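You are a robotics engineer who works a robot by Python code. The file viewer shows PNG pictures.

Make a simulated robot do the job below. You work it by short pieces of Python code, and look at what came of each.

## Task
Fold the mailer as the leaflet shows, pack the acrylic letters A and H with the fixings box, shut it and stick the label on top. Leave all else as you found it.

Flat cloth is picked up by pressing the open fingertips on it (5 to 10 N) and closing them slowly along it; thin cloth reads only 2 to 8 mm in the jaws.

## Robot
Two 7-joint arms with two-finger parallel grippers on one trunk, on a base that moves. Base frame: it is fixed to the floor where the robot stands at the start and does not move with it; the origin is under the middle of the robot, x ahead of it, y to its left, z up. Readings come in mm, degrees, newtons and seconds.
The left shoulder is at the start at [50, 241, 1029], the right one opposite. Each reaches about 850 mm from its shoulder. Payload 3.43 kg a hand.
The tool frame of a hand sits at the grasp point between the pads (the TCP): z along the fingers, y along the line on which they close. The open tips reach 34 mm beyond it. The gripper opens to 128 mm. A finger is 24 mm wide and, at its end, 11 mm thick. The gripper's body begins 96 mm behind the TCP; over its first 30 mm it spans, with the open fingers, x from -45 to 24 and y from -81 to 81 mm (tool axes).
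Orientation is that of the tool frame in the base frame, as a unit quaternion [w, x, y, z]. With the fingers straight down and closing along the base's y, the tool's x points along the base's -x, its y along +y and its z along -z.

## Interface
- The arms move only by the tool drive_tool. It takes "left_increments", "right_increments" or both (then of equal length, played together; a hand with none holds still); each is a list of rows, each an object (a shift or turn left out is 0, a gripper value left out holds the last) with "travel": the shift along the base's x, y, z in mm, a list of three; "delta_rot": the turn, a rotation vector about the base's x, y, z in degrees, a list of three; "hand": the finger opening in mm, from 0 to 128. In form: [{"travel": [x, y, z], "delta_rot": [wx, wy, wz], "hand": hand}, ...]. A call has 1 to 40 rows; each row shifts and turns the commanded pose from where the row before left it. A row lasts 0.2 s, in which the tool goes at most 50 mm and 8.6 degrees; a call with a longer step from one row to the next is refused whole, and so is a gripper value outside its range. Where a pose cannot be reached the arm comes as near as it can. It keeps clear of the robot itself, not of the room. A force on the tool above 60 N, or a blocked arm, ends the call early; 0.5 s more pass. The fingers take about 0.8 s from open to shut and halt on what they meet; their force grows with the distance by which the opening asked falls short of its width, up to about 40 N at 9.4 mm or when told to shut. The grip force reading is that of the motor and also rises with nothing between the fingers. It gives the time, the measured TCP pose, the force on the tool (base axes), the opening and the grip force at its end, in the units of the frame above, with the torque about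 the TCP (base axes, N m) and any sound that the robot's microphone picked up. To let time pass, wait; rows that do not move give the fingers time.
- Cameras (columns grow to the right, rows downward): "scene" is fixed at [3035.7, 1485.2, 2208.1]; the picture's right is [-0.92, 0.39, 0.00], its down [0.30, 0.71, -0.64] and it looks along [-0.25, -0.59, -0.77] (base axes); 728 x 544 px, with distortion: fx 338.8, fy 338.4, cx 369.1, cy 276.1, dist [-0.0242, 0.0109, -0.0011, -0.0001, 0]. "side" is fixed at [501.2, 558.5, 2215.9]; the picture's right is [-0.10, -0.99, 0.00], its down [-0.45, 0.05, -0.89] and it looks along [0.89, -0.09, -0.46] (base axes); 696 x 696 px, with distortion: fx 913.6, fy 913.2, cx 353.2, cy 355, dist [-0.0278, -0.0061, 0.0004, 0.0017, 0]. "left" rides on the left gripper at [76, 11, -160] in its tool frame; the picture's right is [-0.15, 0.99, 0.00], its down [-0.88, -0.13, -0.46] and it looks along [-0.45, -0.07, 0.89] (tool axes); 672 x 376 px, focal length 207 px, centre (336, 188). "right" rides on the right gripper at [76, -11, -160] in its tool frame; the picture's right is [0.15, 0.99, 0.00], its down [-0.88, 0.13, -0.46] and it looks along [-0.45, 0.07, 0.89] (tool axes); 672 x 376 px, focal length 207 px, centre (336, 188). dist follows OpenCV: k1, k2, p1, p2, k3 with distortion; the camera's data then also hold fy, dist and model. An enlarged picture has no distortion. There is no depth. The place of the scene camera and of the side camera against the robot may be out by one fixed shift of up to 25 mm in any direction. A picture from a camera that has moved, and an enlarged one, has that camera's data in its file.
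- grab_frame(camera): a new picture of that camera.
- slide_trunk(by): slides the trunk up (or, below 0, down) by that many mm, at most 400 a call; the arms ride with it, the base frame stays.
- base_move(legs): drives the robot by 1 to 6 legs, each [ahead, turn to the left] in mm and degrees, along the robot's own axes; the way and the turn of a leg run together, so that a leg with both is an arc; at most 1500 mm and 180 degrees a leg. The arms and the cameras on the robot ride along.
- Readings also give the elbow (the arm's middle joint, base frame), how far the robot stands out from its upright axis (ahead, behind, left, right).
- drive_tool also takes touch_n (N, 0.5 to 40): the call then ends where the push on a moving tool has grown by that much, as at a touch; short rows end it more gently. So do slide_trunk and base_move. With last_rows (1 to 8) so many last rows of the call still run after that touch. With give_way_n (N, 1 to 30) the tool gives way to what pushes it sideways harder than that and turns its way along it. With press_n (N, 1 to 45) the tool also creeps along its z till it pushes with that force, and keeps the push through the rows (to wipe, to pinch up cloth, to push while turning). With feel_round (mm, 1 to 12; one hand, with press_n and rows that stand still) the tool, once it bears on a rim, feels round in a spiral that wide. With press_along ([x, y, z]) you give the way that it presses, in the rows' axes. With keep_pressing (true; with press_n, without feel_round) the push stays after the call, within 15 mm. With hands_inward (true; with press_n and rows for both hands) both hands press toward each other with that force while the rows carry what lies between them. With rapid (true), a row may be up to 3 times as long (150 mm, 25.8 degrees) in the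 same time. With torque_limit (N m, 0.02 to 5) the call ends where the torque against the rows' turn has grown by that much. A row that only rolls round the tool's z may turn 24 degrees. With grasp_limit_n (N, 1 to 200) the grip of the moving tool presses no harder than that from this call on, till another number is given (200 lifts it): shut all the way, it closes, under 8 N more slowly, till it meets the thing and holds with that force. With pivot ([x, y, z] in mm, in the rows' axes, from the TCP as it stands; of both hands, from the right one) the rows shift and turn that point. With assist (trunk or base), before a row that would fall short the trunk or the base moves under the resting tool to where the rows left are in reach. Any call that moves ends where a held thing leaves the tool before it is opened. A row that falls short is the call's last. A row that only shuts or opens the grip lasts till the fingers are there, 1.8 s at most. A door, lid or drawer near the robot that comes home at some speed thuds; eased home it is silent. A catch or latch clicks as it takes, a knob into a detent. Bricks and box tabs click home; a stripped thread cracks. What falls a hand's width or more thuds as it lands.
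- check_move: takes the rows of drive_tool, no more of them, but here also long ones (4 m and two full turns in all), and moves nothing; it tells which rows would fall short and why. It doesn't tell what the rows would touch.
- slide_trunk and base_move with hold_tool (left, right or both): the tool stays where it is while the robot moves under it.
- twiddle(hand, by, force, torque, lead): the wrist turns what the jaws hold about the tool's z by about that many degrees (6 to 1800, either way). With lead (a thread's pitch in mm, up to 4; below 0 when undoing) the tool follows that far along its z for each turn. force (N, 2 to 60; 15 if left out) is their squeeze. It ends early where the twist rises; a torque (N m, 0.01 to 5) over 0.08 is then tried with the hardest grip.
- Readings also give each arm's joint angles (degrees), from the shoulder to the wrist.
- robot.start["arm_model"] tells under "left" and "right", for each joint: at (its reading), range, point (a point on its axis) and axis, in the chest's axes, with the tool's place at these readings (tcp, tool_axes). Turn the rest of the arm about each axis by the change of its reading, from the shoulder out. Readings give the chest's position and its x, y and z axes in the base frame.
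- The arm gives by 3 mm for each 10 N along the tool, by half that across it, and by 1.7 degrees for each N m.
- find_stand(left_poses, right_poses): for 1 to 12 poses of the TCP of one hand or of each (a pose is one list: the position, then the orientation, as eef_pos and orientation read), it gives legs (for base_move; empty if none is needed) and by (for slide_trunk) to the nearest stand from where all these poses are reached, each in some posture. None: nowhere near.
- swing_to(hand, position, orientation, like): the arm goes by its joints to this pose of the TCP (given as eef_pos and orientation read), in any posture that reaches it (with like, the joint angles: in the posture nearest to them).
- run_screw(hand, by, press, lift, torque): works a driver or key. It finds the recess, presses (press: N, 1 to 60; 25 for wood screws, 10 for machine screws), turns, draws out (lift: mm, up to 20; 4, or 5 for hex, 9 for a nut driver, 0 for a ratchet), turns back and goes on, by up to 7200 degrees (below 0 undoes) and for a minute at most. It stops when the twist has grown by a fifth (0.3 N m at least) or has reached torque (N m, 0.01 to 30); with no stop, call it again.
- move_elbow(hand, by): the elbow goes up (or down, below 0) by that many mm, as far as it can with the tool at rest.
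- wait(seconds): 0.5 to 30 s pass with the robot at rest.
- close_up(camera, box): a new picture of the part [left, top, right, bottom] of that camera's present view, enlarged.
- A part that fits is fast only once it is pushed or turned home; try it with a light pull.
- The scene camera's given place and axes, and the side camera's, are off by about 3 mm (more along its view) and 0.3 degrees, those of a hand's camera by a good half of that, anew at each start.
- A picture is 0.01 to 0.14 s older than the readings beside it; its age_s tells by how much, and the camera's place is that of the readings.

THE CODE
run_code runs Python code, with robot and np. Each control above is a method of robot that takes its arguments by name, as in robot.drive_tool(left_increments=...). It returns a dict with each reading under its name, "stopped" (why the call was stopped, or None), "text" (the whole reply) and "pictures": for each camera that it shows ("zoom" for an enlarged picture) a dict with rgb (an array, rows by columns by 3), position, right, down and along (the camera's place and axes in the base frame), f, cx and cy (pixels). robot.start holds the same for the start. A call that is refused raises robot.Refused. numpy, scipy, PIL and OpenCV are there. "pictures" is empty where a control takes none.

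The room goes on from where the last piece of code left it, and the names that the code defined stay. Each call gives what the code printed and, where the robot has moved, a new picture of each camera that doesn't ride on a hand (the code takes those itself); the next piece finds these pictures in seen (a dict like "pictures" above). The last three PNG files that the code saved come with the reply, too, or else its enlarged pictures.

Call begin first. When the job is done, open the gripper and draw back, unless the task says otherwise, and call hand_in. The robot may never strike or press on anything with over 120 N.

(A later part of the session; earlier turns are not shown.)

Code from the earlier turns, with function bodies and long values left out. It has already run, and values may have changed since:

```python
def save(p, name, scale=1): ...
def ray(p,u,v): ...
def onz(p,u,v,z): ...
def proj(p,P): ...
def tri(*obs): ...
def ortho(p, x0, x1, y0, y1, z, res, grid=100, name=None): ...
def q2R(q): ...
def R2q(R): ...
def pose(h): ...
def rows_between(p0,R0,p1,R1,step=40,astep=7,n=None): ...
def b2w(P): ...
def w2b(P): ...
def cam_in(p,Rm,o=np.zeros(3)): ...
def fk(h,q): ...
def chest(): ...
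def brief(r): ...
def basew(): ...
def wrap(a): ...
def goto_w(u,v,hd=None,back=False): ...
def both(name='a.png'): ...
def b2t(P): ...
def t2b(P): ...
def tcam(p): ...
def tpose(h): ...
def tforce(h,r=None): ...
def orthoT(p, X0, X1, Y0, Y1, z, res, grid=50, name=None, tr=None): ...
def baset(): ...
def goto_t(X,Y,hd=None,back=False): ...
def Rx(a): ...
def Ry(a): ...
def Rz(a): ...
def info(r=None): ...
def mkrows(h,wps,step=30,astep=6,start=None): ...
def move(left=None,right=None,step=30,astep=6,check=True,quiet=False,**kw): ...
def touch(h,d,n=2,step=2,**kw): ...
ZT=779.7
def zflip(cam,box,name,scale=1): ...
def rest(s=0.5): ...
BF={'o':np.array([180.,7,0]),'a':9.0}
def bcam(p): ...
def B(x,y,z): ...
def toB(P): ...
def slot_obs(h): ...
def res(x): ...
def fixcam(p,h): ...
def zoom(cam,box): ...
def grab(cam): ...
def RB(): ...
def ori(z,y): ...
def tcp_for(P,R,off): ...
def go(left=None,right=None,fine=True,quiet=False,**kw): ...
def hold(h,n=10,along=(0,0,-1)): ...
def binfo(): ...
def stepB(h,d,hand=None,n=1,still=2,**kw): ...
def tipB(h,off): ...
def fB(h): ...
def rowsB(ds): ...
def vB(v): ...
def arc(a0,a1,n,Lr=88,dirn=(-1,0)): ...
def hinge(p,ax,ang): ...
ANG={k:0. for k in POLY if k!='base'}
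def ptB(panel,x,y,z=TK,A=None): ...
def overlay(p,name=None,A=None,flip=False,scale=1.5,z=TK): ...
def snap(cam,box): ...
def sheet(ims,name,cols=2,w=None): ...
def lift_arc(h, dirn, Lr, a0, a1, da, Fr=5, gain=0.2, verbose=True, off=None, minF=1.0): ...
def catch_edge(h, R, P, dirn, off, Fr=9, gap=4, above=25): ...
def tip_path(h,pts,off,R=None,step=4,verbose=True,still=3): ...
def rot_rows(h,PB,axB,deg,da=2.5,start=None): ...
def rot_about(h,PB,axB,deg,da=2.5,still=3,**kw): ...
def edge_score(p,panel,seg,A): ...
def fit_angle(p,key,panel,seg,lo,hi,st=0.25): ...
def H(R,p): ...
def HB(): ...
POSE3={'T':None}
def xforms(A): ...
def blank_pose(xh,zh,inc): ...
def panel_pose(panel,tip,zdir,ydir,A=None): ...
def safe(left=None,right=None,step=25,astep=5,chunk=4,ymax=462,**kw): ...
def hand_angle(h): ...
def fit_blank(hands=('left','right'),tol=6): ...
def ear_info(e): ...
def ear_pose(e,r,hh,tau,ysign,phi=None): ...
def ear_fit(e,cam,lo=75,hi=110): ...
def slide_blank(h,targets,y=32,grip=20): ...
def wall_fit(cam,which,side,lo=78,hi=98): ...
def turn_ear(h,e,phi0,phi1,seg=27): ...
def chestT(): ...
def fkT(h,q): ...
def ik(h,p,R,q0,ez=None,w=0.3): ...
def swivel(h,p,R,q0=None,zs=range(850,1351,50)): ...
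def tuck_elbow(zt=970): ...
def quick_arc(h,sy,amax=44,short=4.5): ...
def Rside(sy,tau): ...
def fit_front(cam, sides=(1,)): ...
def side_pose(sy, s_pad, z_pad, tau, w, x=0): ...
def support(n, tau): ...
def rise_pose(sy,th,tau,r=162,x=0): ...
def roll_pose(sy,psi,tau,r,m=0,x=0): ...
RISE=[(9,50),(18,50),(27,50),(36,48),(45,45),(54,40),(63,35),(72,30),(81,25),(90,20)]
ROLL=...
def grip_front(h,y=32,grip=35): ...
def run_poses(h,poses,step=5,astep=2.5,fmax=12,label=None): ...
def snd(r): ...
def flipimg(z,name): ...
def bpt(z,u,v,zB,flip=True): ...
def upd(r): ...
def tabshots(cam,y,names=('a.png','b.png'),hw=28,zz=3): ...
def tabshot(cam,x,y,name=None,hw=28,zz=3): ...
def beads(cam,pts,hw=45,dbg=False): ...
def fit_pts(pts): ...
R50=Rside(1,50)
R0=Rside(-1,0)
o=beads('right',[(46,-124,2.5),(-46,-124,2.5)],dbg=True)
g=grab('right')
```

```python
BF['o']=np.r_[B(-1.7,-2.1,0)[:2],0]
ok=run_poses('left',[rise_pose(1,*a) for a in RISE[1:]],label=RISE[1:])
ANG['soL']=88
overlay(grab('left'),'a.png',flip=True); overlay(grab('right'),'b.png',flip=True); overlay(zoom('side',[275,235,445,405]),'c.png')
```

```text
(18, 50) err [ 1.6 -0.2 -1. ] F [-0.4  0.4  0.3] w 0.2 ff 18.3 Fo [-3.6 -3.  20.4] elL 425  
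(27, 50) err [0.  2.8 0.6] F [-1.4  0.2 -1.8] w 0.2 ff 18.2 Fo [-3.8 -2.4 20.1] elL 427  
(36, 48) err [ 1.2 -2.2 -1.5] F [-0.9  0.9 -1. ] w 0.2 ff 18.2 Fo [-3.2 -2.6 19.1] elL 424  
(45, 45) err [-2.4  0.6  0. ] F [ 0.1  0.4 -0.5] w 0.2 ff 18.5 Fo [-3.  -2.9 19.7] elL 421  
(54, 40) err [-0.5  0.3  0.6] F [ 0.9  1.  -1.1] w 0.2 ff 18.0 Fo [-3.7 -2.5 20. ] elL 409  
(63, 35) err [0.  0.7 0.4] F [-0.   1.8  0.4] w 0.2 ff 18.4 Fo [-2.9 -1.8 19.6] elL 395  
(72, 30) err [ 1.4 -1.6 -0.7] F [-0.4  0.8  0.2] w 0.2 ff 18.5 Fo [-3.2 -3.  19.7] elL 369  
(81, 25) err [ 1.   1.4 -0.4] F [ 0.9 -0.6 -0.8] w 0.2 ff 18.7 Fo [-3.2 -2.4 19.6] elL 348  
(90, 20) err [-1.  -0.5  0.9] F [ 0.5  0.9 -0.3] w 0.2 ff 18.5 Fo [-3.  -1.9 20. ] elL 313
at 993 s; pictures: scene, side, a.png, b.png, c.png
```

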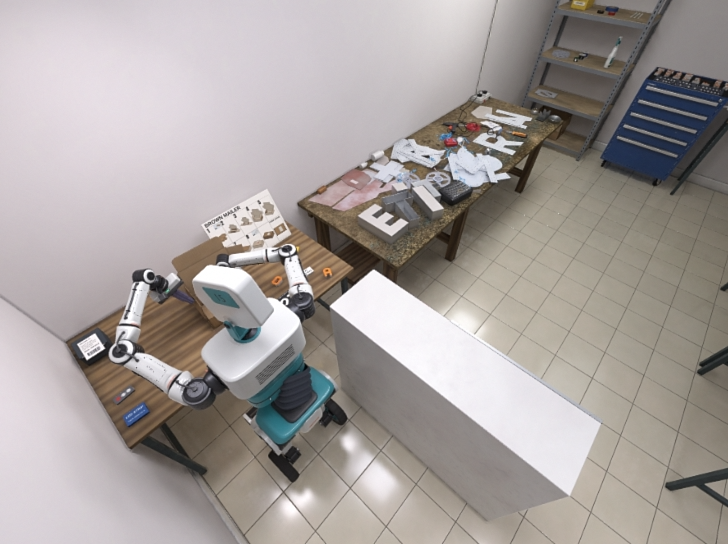

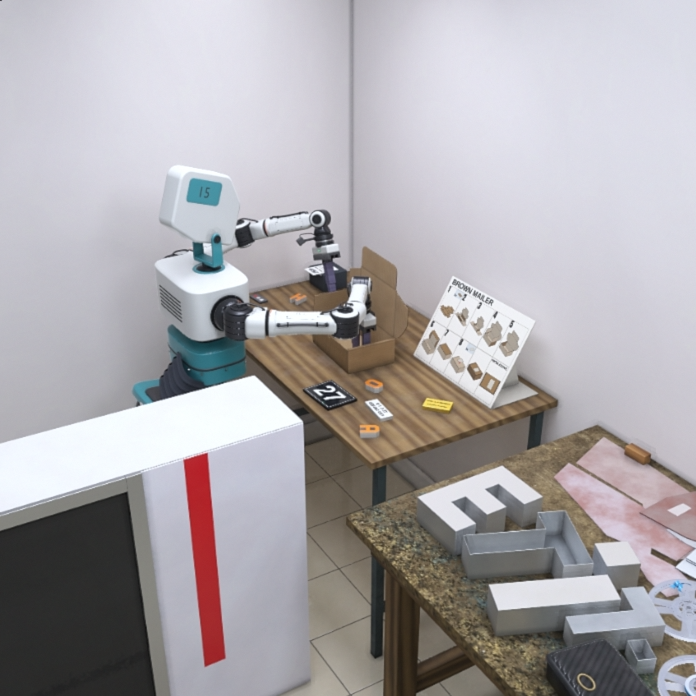

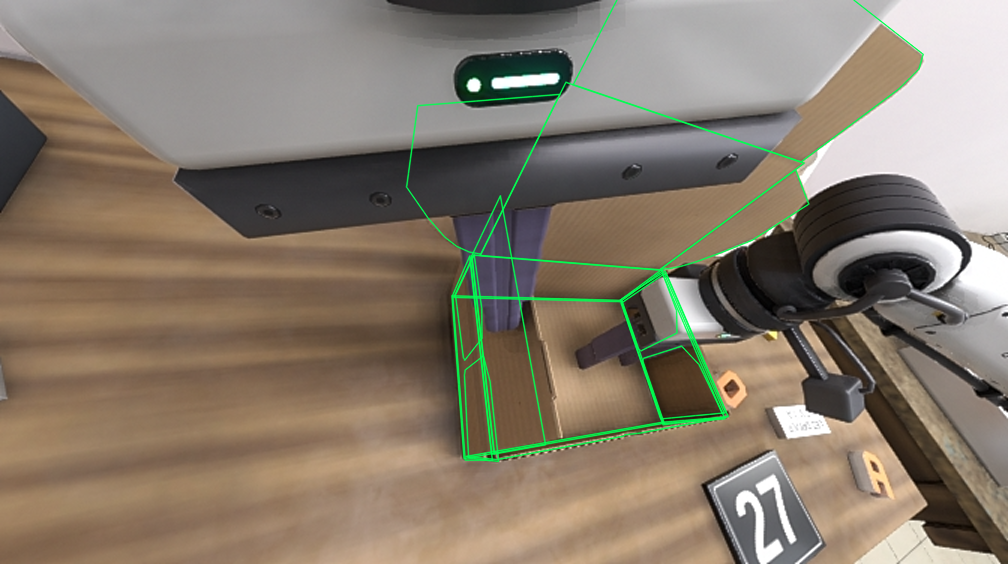

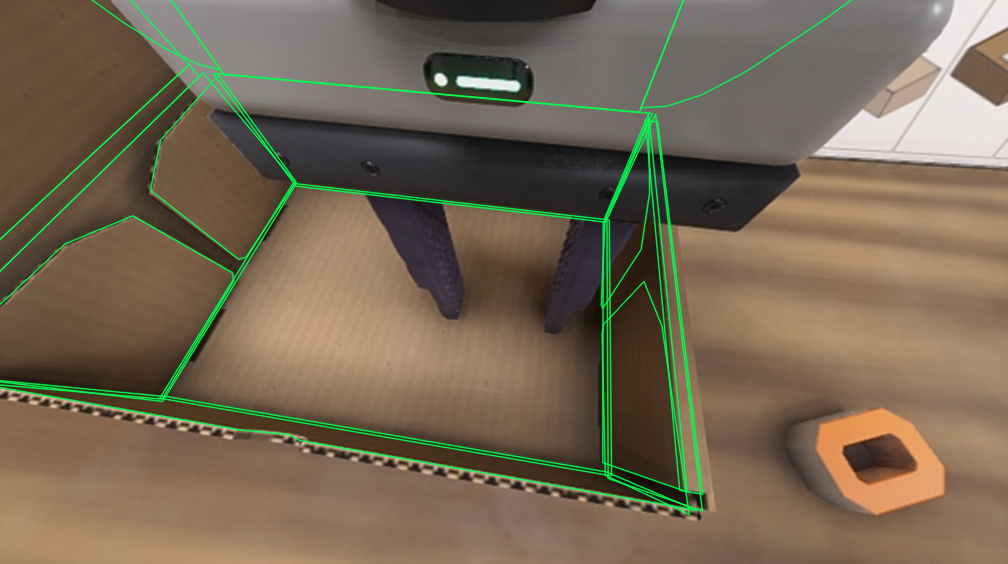

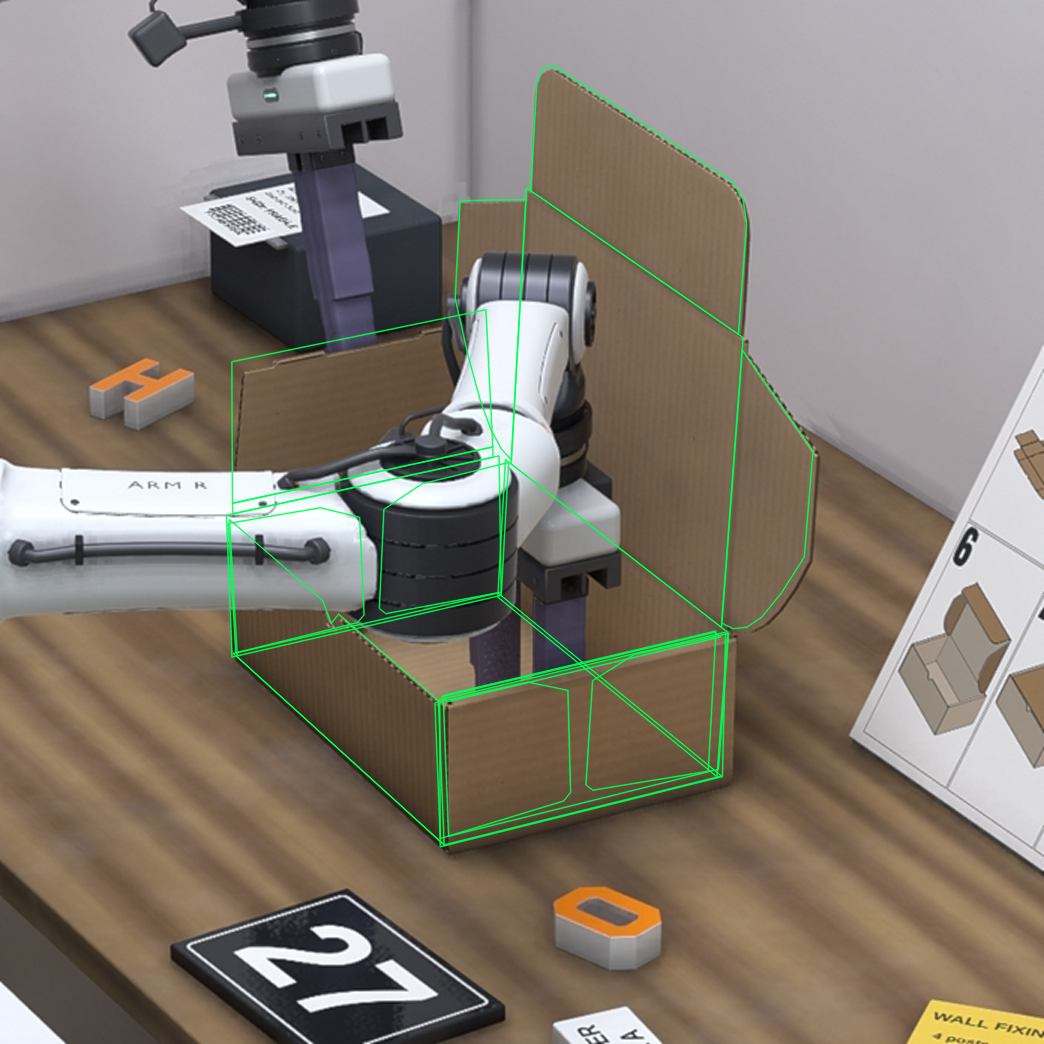

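```python
stepB('left',[0,0,0],still=1,grasp_limit_n=30)
ok=run_poses('left',[roll_pose(1,*a) for a in ROLL[:8]],label=ROLL[:8])
ANG['soL']=90;ANG['stL']=60;ANG['siL']=60
overlay(grab('left'),'a.png',flip=True); overlay(grab('right'),'b.png',flip=True); overlay(zoom('side',[275,235,445,405]),'c.png')
```

```text
(15, 20, 66, 8) err [ 0.1  0.9 -0.2] F [-0.8  1.3  1.9] w 19.2 ff 0.1 Fo [-2.2 -2.8 19.2] elL 305  
(30, 20, 65, 8) err [ 0.5 -0.8  0.3] F [0.1 0.5 2.7] w 36.0 ff 0.4 Fo [-3.1 -3.7 19.8] elL 302  
(45, 20, 64, 8) err [-0.6 -0.3  1.3] F [ 0.3 -0.2  2.6] w 51.3 ff 0.7 Fo [-3.3 -3.1 19.9] elL 302  
(60, 20, 63, 5) err [-0.1  1.3 -0.9] F [-0.4 -0.8  3.3] w 58.1 ff 0.8 Fo [-2.6 -2.9 18.9] elL 299  
(75, 20, 62, 2) err [ 1.1  0.1 -0.7] F [1.  1.3 1.1] w 71.4 ff 0.0 Fo [-3.1 -2.9 19.7] elL 291  
(90, 20, 61, 0) err [-0.   0.8  1.1] F [0.2 3.2 4.2] w 71.9 ff 2.1 Fo [-2.3 -2.7 19.1] elL 294  
(105, 15, 60, 0) err [-0.3  0.7  2. ] F [-0.1  5.7  4.7] w 67.5 ff 1.6 Fo [-2.6 -3.5 19.4] elL 276  
(120, 10, 60, 0) err [-1.7  1.2 -1.6] F [0.8 8.2 6.1] w 61.0 ff 3.1 Fo [-3.5 -2.4 19.5] elL 260
at 1005 s; pictures: scene, side, a.png, b.png, c.png
```

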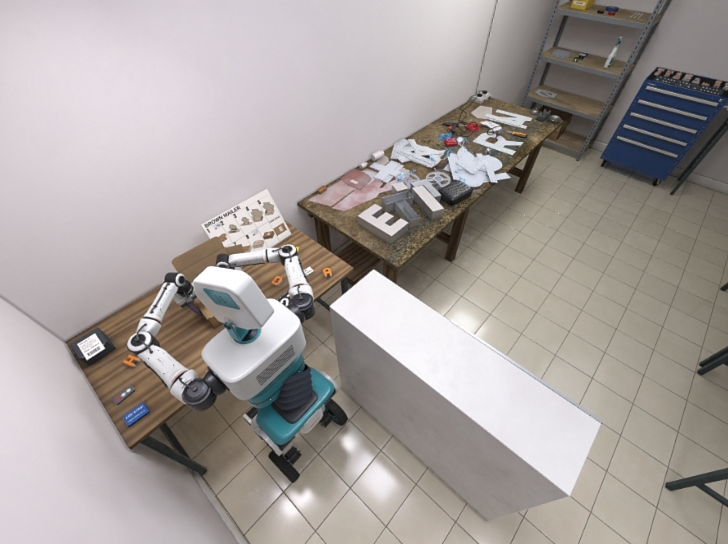

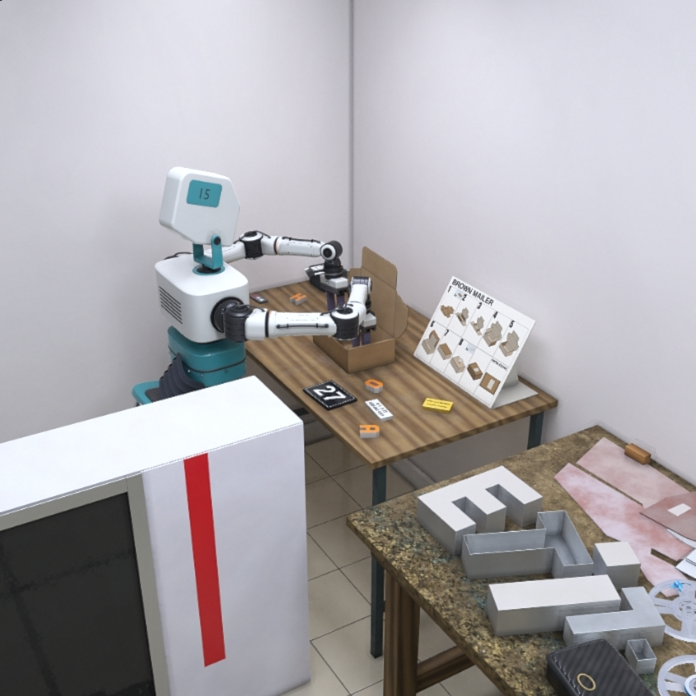

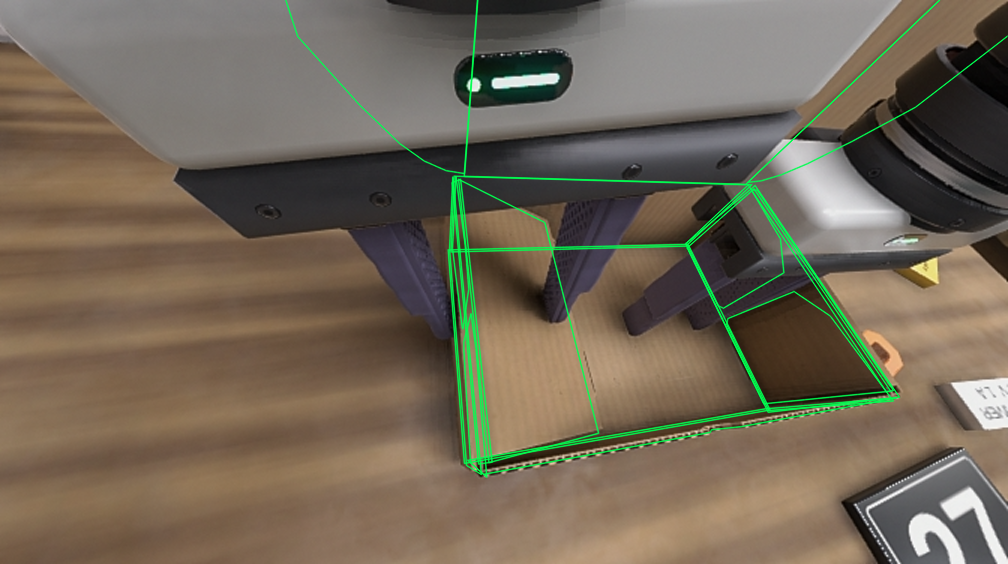

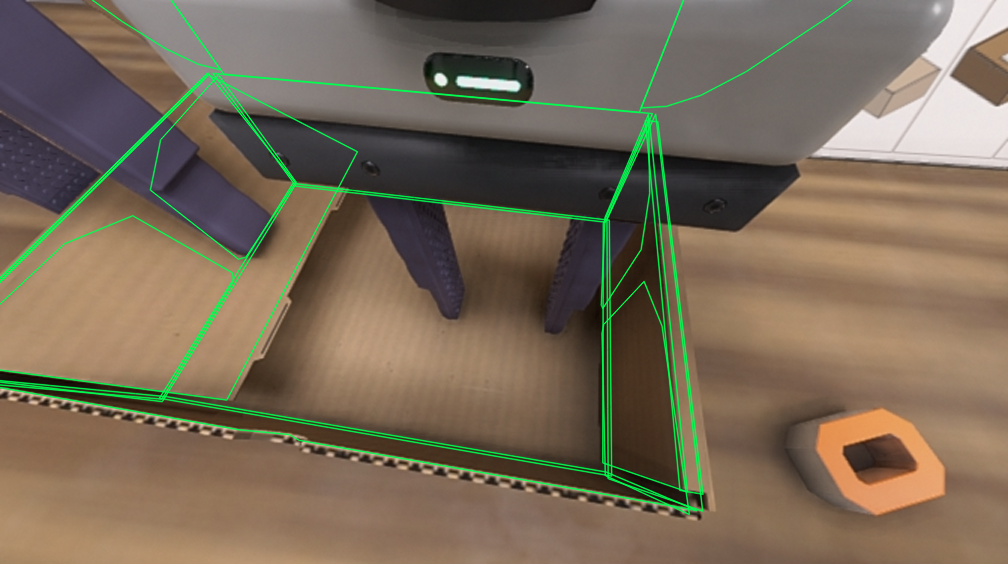

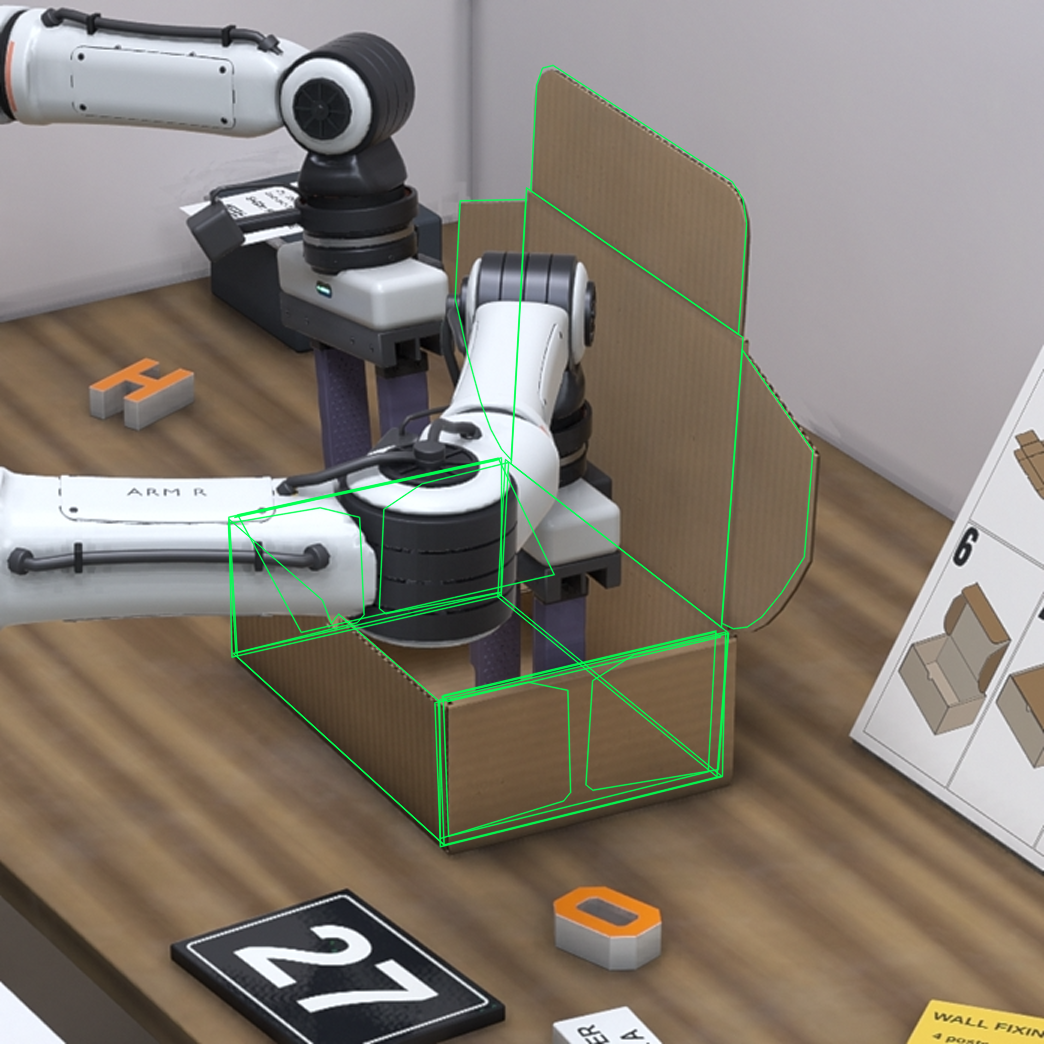

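```python
BF['o']=np.r_[B(0,2.5,0)[:2],0]
L=[(135,5,62,0),(150,0,66,0),(160,0,73,0),(167,0,79,0)]
ok=run_poses('left',[roll_pose(1,*a) for a in L],label=L); binfo()
ANG['stL']=85;ANG['siL']=82
flipimg(zoom('left',[220,20,460,260]),'a.png'); tabshot('right',-46,110,'b.png',hw=50)
```

```text
(135, 5, 62, 0) err [ 1.2 -0.2  0.1] F [-0.2  4.2  4.8] w 53.0 ff 3.5 Fo [-3.4 -3.6 21.1] elL 242  
(150, 0, 66, 0) err [ 0.1 -1.1  1.6] F [0.3 5.9 6.9] w 42.6 ff 3.8 Fo [-3.2 -4.  20.7] elL 227  
   >> stopped in row 6 (left hand) : the held thing left the tool; the commanded pose is now the measured one
(160, 0, 73, 0) err [-0.5  1.  -1.9] F [-0.   1.3  1.3] w 34.0 ff 1.9 Fo [-3.3 -2.6 19. ] elL 229 stopped in row 6 (left hand): the held thing left the tool; the commanded pose is now the measured one 
halt
  B left tcp [ -0.5 117.3  55.5] tip [ -0.6 117.4  21.5] F [-0.   1.3  1.3] w 34.0
  B right tcp [  1.4 -60.3  38. ] tip [  1.4 -60.3   4. ] F [-3.3 -2.6 19. ] w 56.1
at 1009 s; pictures: scene, side, a.png, b.png
```

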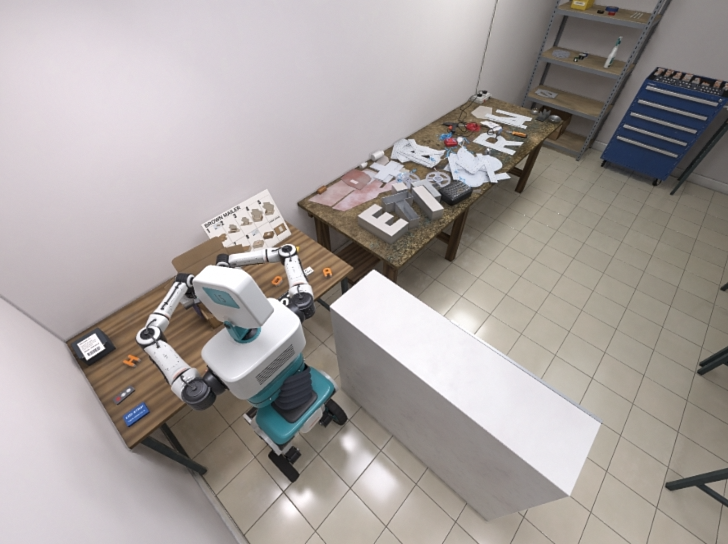

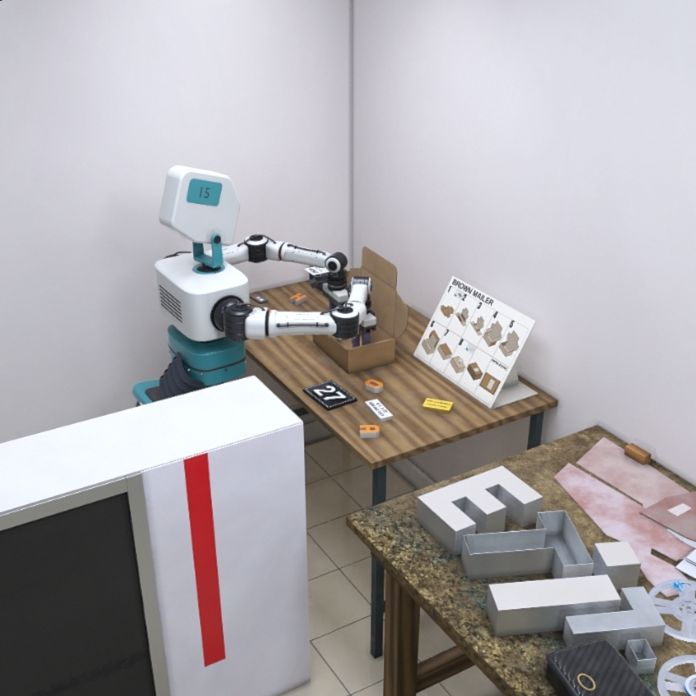

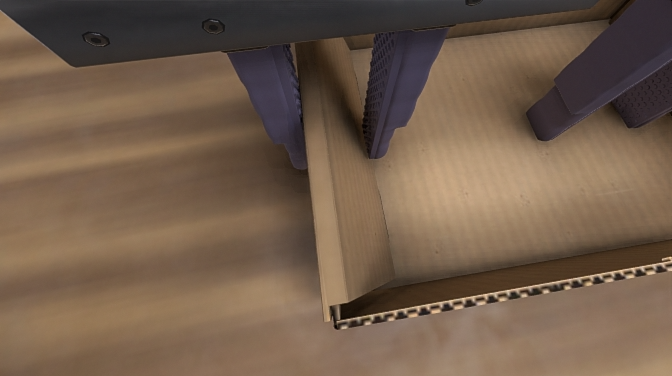

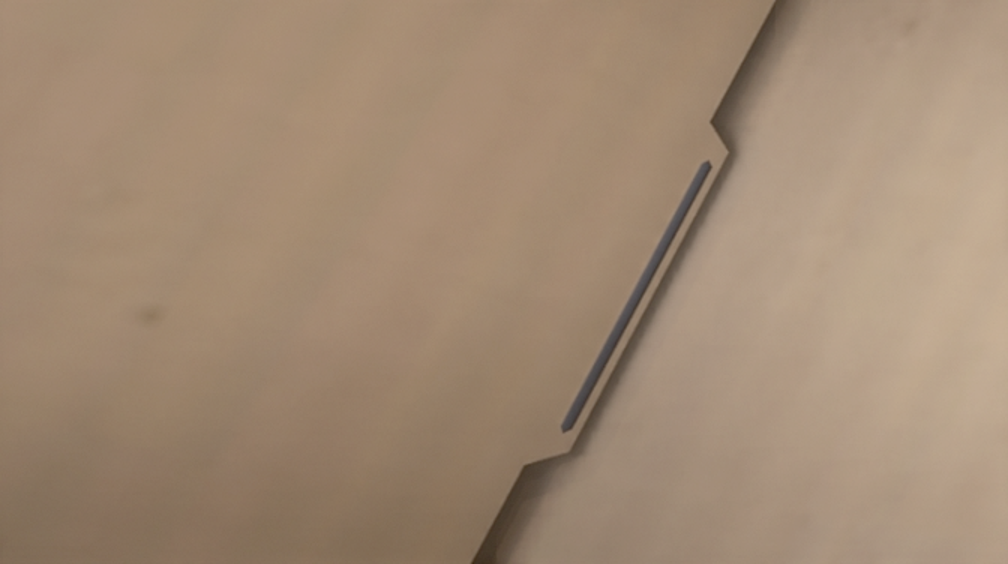

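```python
R0L=Rside(1,0)
for w,zt in [(28,14),(22,11),(16,10),(11,10),(6,10)]:
    p,R=tpose('left'); wt=max(w,9.3); tgt=B(0,134-wt/2,zt+34); d=toB(tgt)-toB(p)
    r=stepB('left',d,hand=w,n=2,still=5,grasp_limit_n=200); print(w,r['left_finger_force']); binfo()
    if np.linalg.norm(fB('left'))>14: break
flipimg(zoom('left',[220,20,460,260]),'a.png'); tabshot('right',-46,124,'b.png',hw=36)
```

```text
28 12.6
  B left tcp [  1.3 116.6  52.2] tip [  1.2 116.5  18.2] F [-3.3  2.8  8.2] w 30.7
  B right tcp [  1.3 -60.3  38. ] tip [  1.4 -60.3   4. ] F [-2.1 -3.1 19.4] w 56.1
22 16.4
  B left tcp [ -0.5 121.6  52.1] tip [ -0.5 121.   18.1] F [ 2.  -2.8 17.8] w 25.3
  B right tcp [  1.3 -60.3  38. ] tip [  1.4 -60.3   4. ] F [-1.4 -1.8 20.4] w 56.1
at 1012 s; pictures: scene, side, a.png, b.png
```

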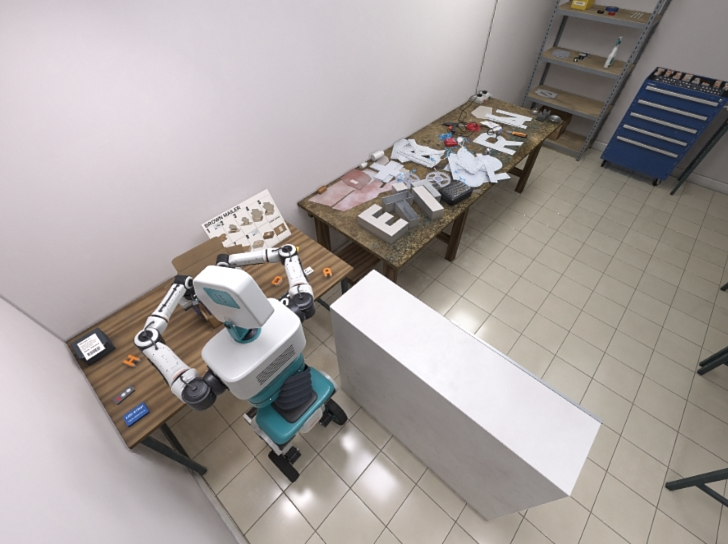

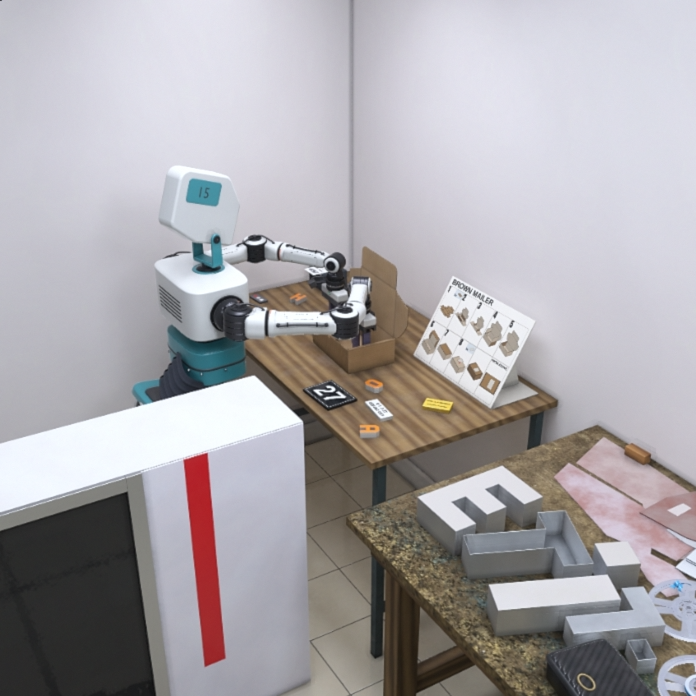

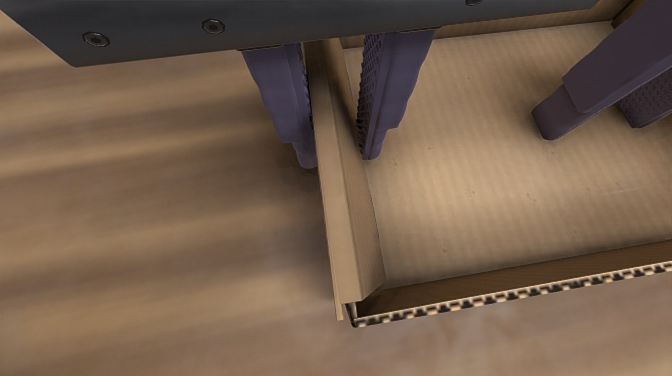

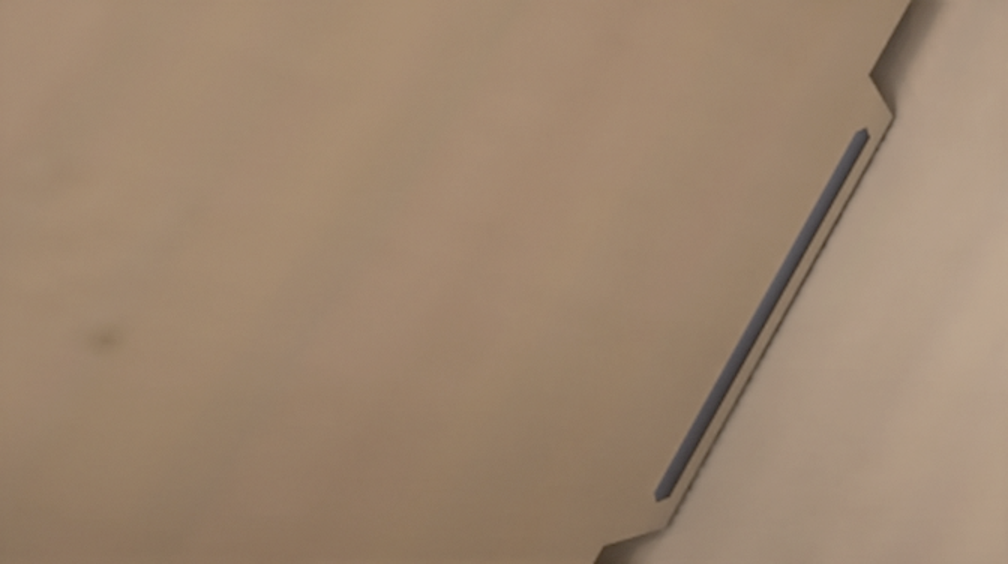

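```python
r=stepB('left',[0,-1,5.5],n=2,still=3); binfo()
r=stepB('left',[0,-1,0],hand=35,n=1,still=4); binfo()
go(left=[(B(0,118.5,10+34),R0L)],step=4,quiet=True); binfo()
for w,dy in [(27,2),(21,3),(15,3),(10,2),(5,0.5)]:
    r=stepB('left',[0,dy,0],hand=w,n=1,still=5); print(w,r['left_finger_force']); binfo()
    if np.linalg.norm(fB('left'))>14: break
flipimg(zoom('left',[220,20,460,260]),'a.png'); tabshot('right',-46,124,'b.png',hw=36)
```

```text
B left tcp [ -0.5 121.6  52.1] tip [ -0.5 121.   18.1] F [ 0.7 -1.6  9.4] w 25.7
  B right tcp [  1.3 -60.3  38. ] tip [  1.4 -60.3   4. ] F [-2.2 -2.6 20.9] w 56.1
  B left tcp [ -0.9 123.5  45.9] tip [ -1.1 123.5  11.9] F [-1.3 -3.2  0.8] w 35.8
  B right tcp [  1.5 -60.2  38. ] tip [  1.5 -60.2   4. ] F [-3.5 -2.8 21.9] w 56.1
  B left tcp [ -0.1 117.9  43.1] tip [  0.  117.9   9.1] F [0.4 0.5 1.3] w 35.5
  B right tcp [  1.5 -60.2  38. ] tip [  1.5 -60.2   4. ] F [-3.4 -2.2 20.8] w 56.1
27 3.3
  B left tcp [ -0.4 119.9  43.9] tip [ -0.5 119.5   9.9] F [-1.5 -1.3  0. ] w 28.3
  B right tcp [  0.1 -62.   37.3] tip [  0.1 -62.    3.3] F [-3.  -1.5 19.3] w 56.1
21 11.0
  B left tcp [ -0.4 122.6  43.8] tip [ -0.6 122.1   9.8] F [-1.1 -0.9  0.3] w 23.1
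  B right tcp [  0.2 -62.   37.3] tip [  0.2 -62.    3.3] F [-2.2 -2.3 19.9] w 56.1
15 11.6
  B left tcp [  0.4 125.2  44.5] tip [  0.3 124.7  10.5] F [ 0.7 -2.5  0.5] w 18.3
  B right tcp [  0.2 -62.   37.3] tip [  0.2 -62.    3.3] F [-2.5 -1.8 19.8] w 56.1
10 6.5
  B left tcp [  1.1 128.   45.1] tip [  1.  127.9  11.1] F [ 0.6 -0.8  2.5] w 11.7
  B right tcp [  0.3 -62.   37.3] tip [  0.3 -62.    3.3] F [-2.  -0.8 19.4] w 56.1
5 15.6
  B left tcp [  0.  128.8  43.3] tip [  0.  128.9   9.3] F [ 1.5 -0.2  2.6] w 9.0
  B right tcp [  0.3 -61.8  37.3] tip [  0.3 -61.8   3.3] F [-2.  -1.6 21. ] w 56.1
at 1025 s; pictures: scene, side, a.png, b.png
```

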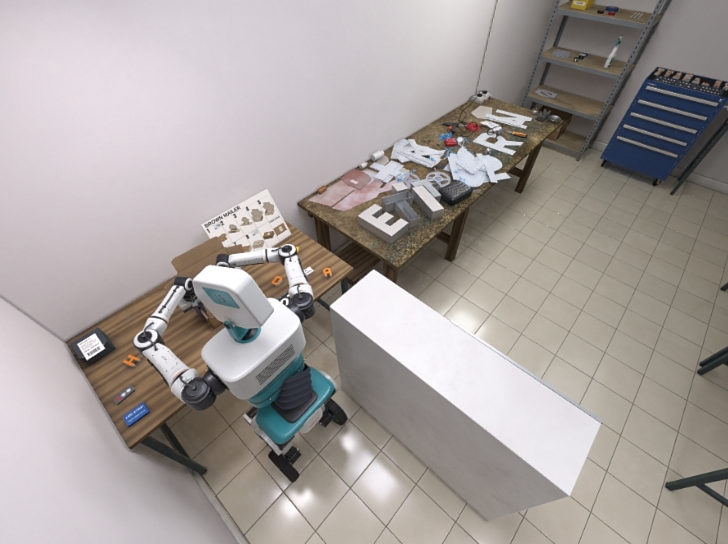

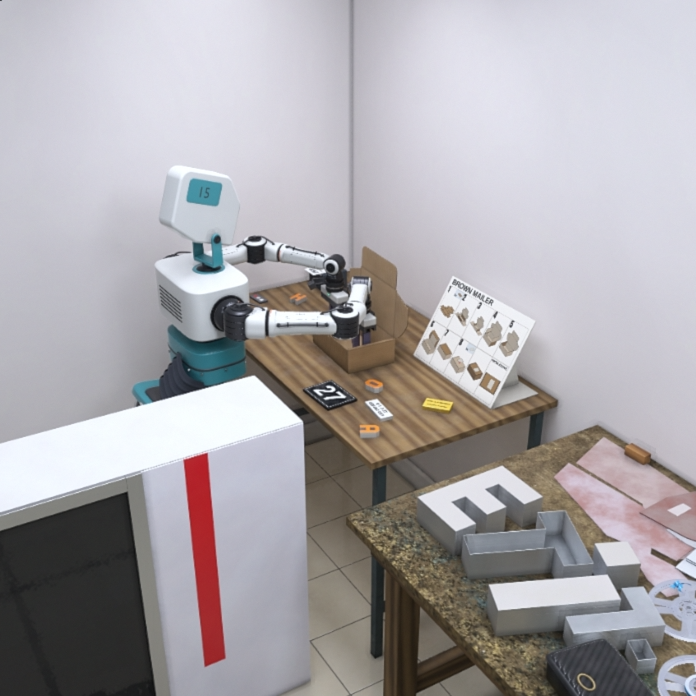

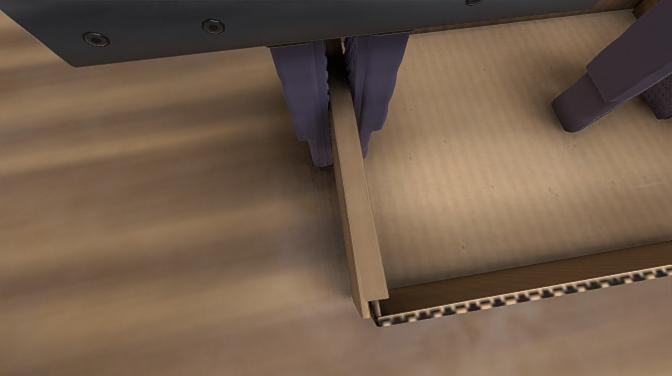

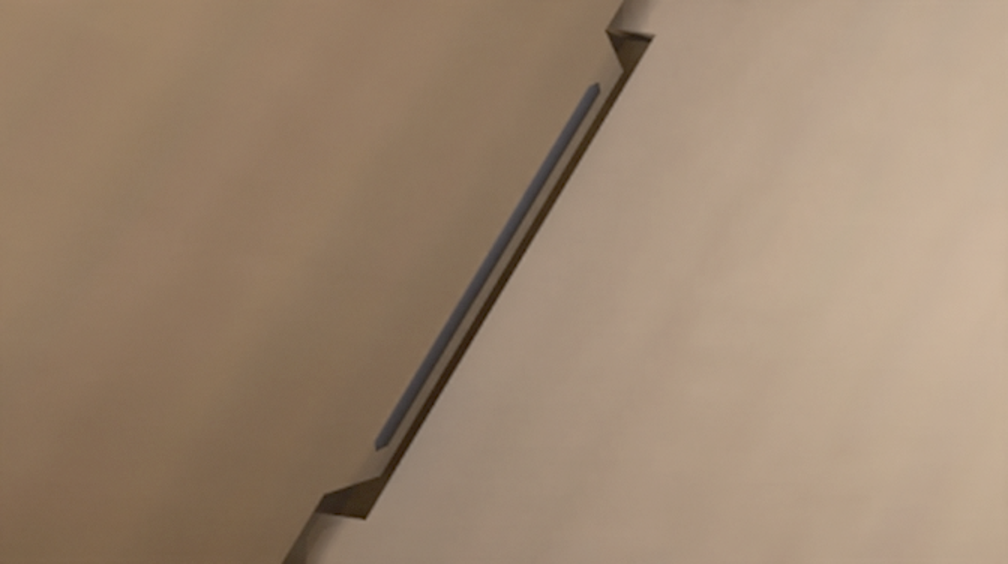

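```python
for i in range(4):
    r=stepB('left',[0,0,-2.5],n=2,still=3); binfo(); print(r['left_finger_force'])
    if 'heard' in r or fB('left')[2]>28: break
tabshot('right',-46,124,'b.png',hw=36)
```

```text
B left tcp [  0.  128.8  43.3] tip [  0.  128.9   9.3] F [1.  0.6 6.6] w 9.0
  B right tcp [  0.3 -61.8  37.3] tip [  0.4 -61.8   3.3] F [-2.  -1.8 18.9] w 56.1
16.1
  B left tcp [ -0.  128.7  43.2] tip [  0.  128.8   9.2] F [-1.4  2.8 10.7] w 9.0
  B right tcp [  0.3 -61.8  37.3] tip [  0.4 -61.8   3.3] F [-0.7 -0.8 20.4] w 56.1
16.2
  B left tcp [  0.  128.8  42.8] tip [  0.  128.8   8.8] F [ 0.5  1.1 13.8] w 9.1
  B right tcp [  0.3 -61.8  37.3] tip [  0.4 -61.7   3.3] F [-0.1 -2.  19.2] w 56.1
16.1
  B left tcp [  0.7 129.6  43.8] tip [  0.7 129.6   9.8] F [ 0.   2.2 19.1] w 9.1
  B right tcp [  0.2 -61.7  37.3] tip [  0.4 -61.6   3.3] F [-0.  -1.2 21.1] w 56.1
15.9
at 1029 s; pictures: scene, side, b.png
```

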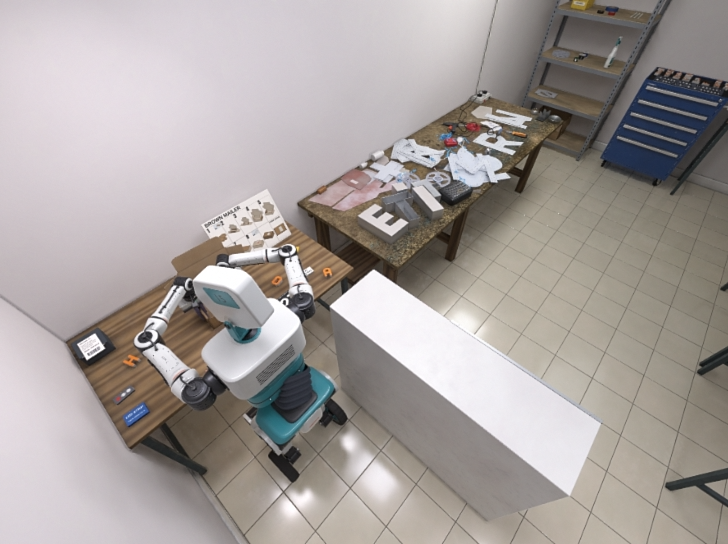

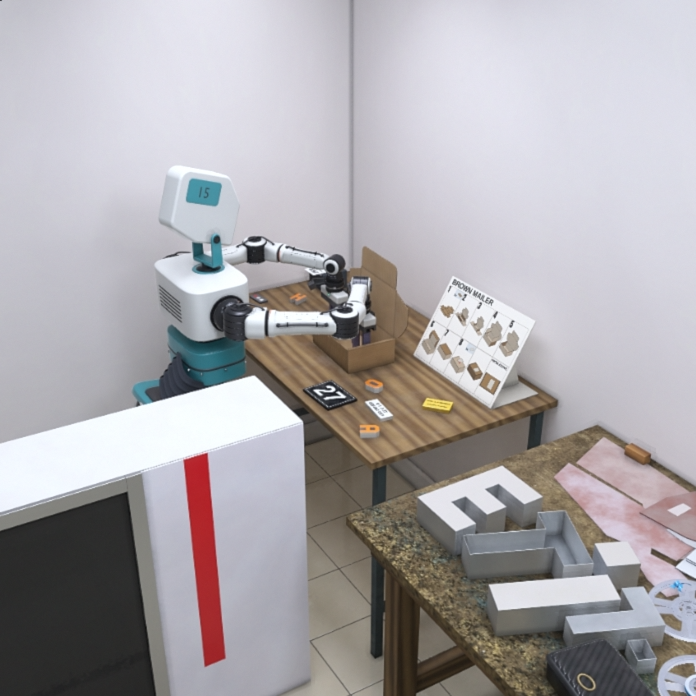

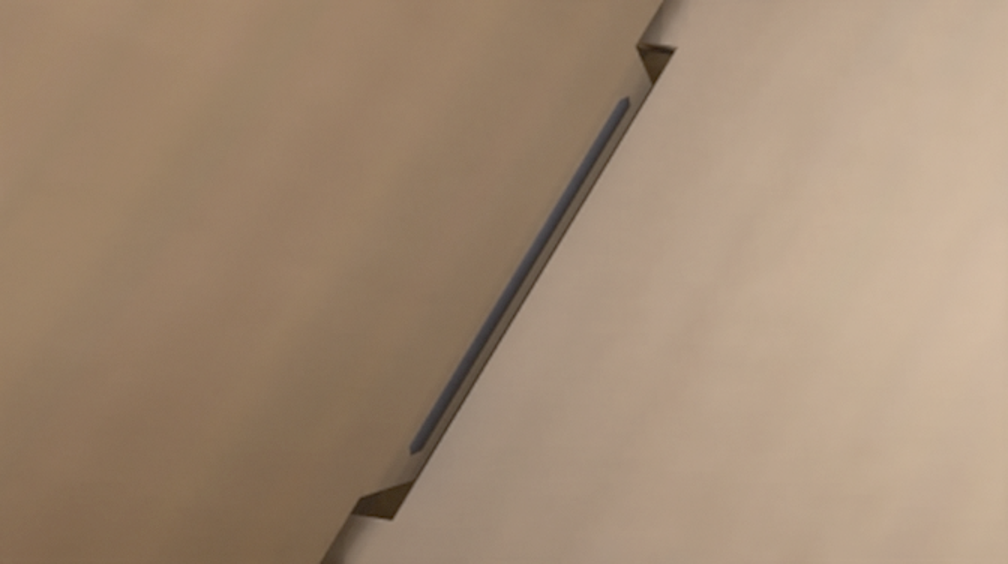

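```python
r=stepB('left',[0,0,0],still=5,grasp_limit_n=9); binfo(); print(r['left_finger_force'])
tabshot('right',-46,124,'b.png',hw=36)
```

```text
B left tcp [  0.6 129.5  43.7] tip [  0.7 129.6   9.7] F [ 0.   1.6 18.9] w 9.4
  B right tcp [  0.2 -61.7  37.3] tip [  0.4 -61.6   3.3] F [-0.6 -0.3 19.2] w 56.1
8.9
at 1030 s; pictures: scene, side, b.png
```

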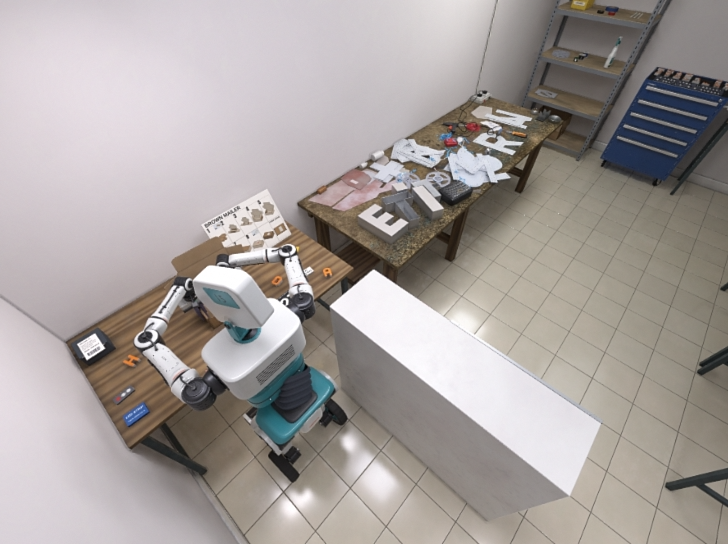

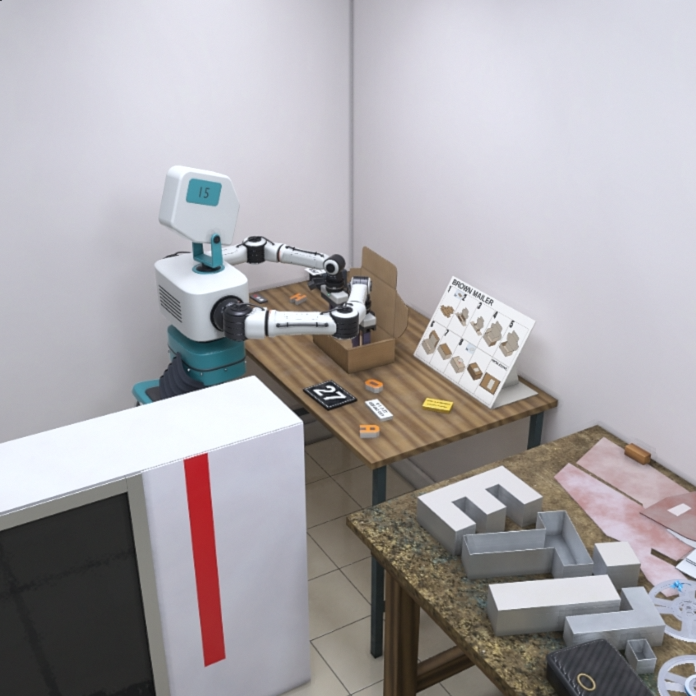

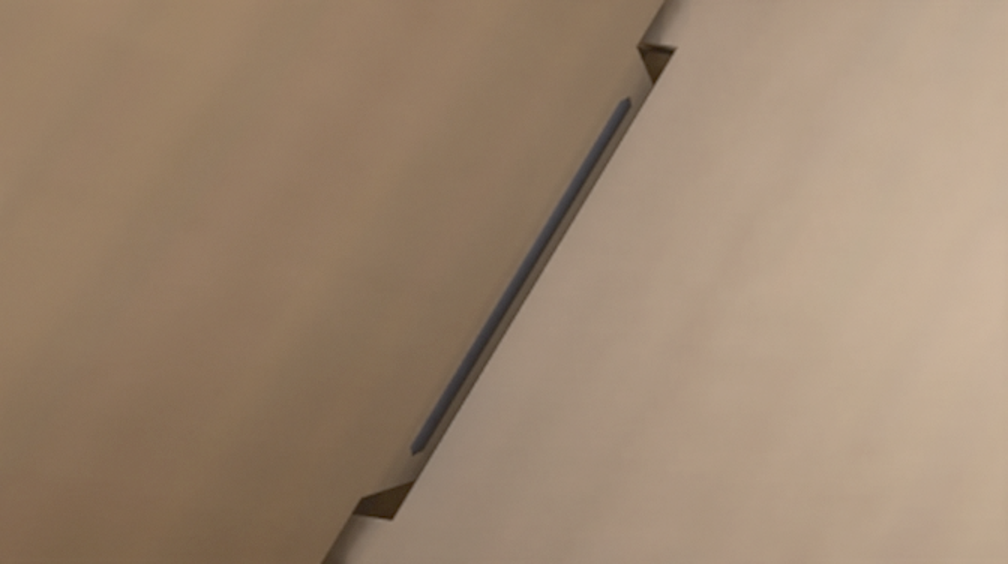

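```python
r=stepB('left',[0,0,0],still=6,grasp_limit_n=6); binfo(); print(r['left_finger_force'])
tabshot('right',-46,124,'b.png',hw=36)
```

```text
>> heard : click, click
  B left tcp [  0.6 128.6  38.7] tip [  0.6 128.5   4.7] F [-0.   0.2  9.1] w 9.2
  B right tcp [  0.3 -61.8  37.3] tip [  0.4 -61.7   3.3] F [-1.5 -0.8 19.9] w 56.1
6.9
at 1032 s; pictures: scene, side, b.png
```

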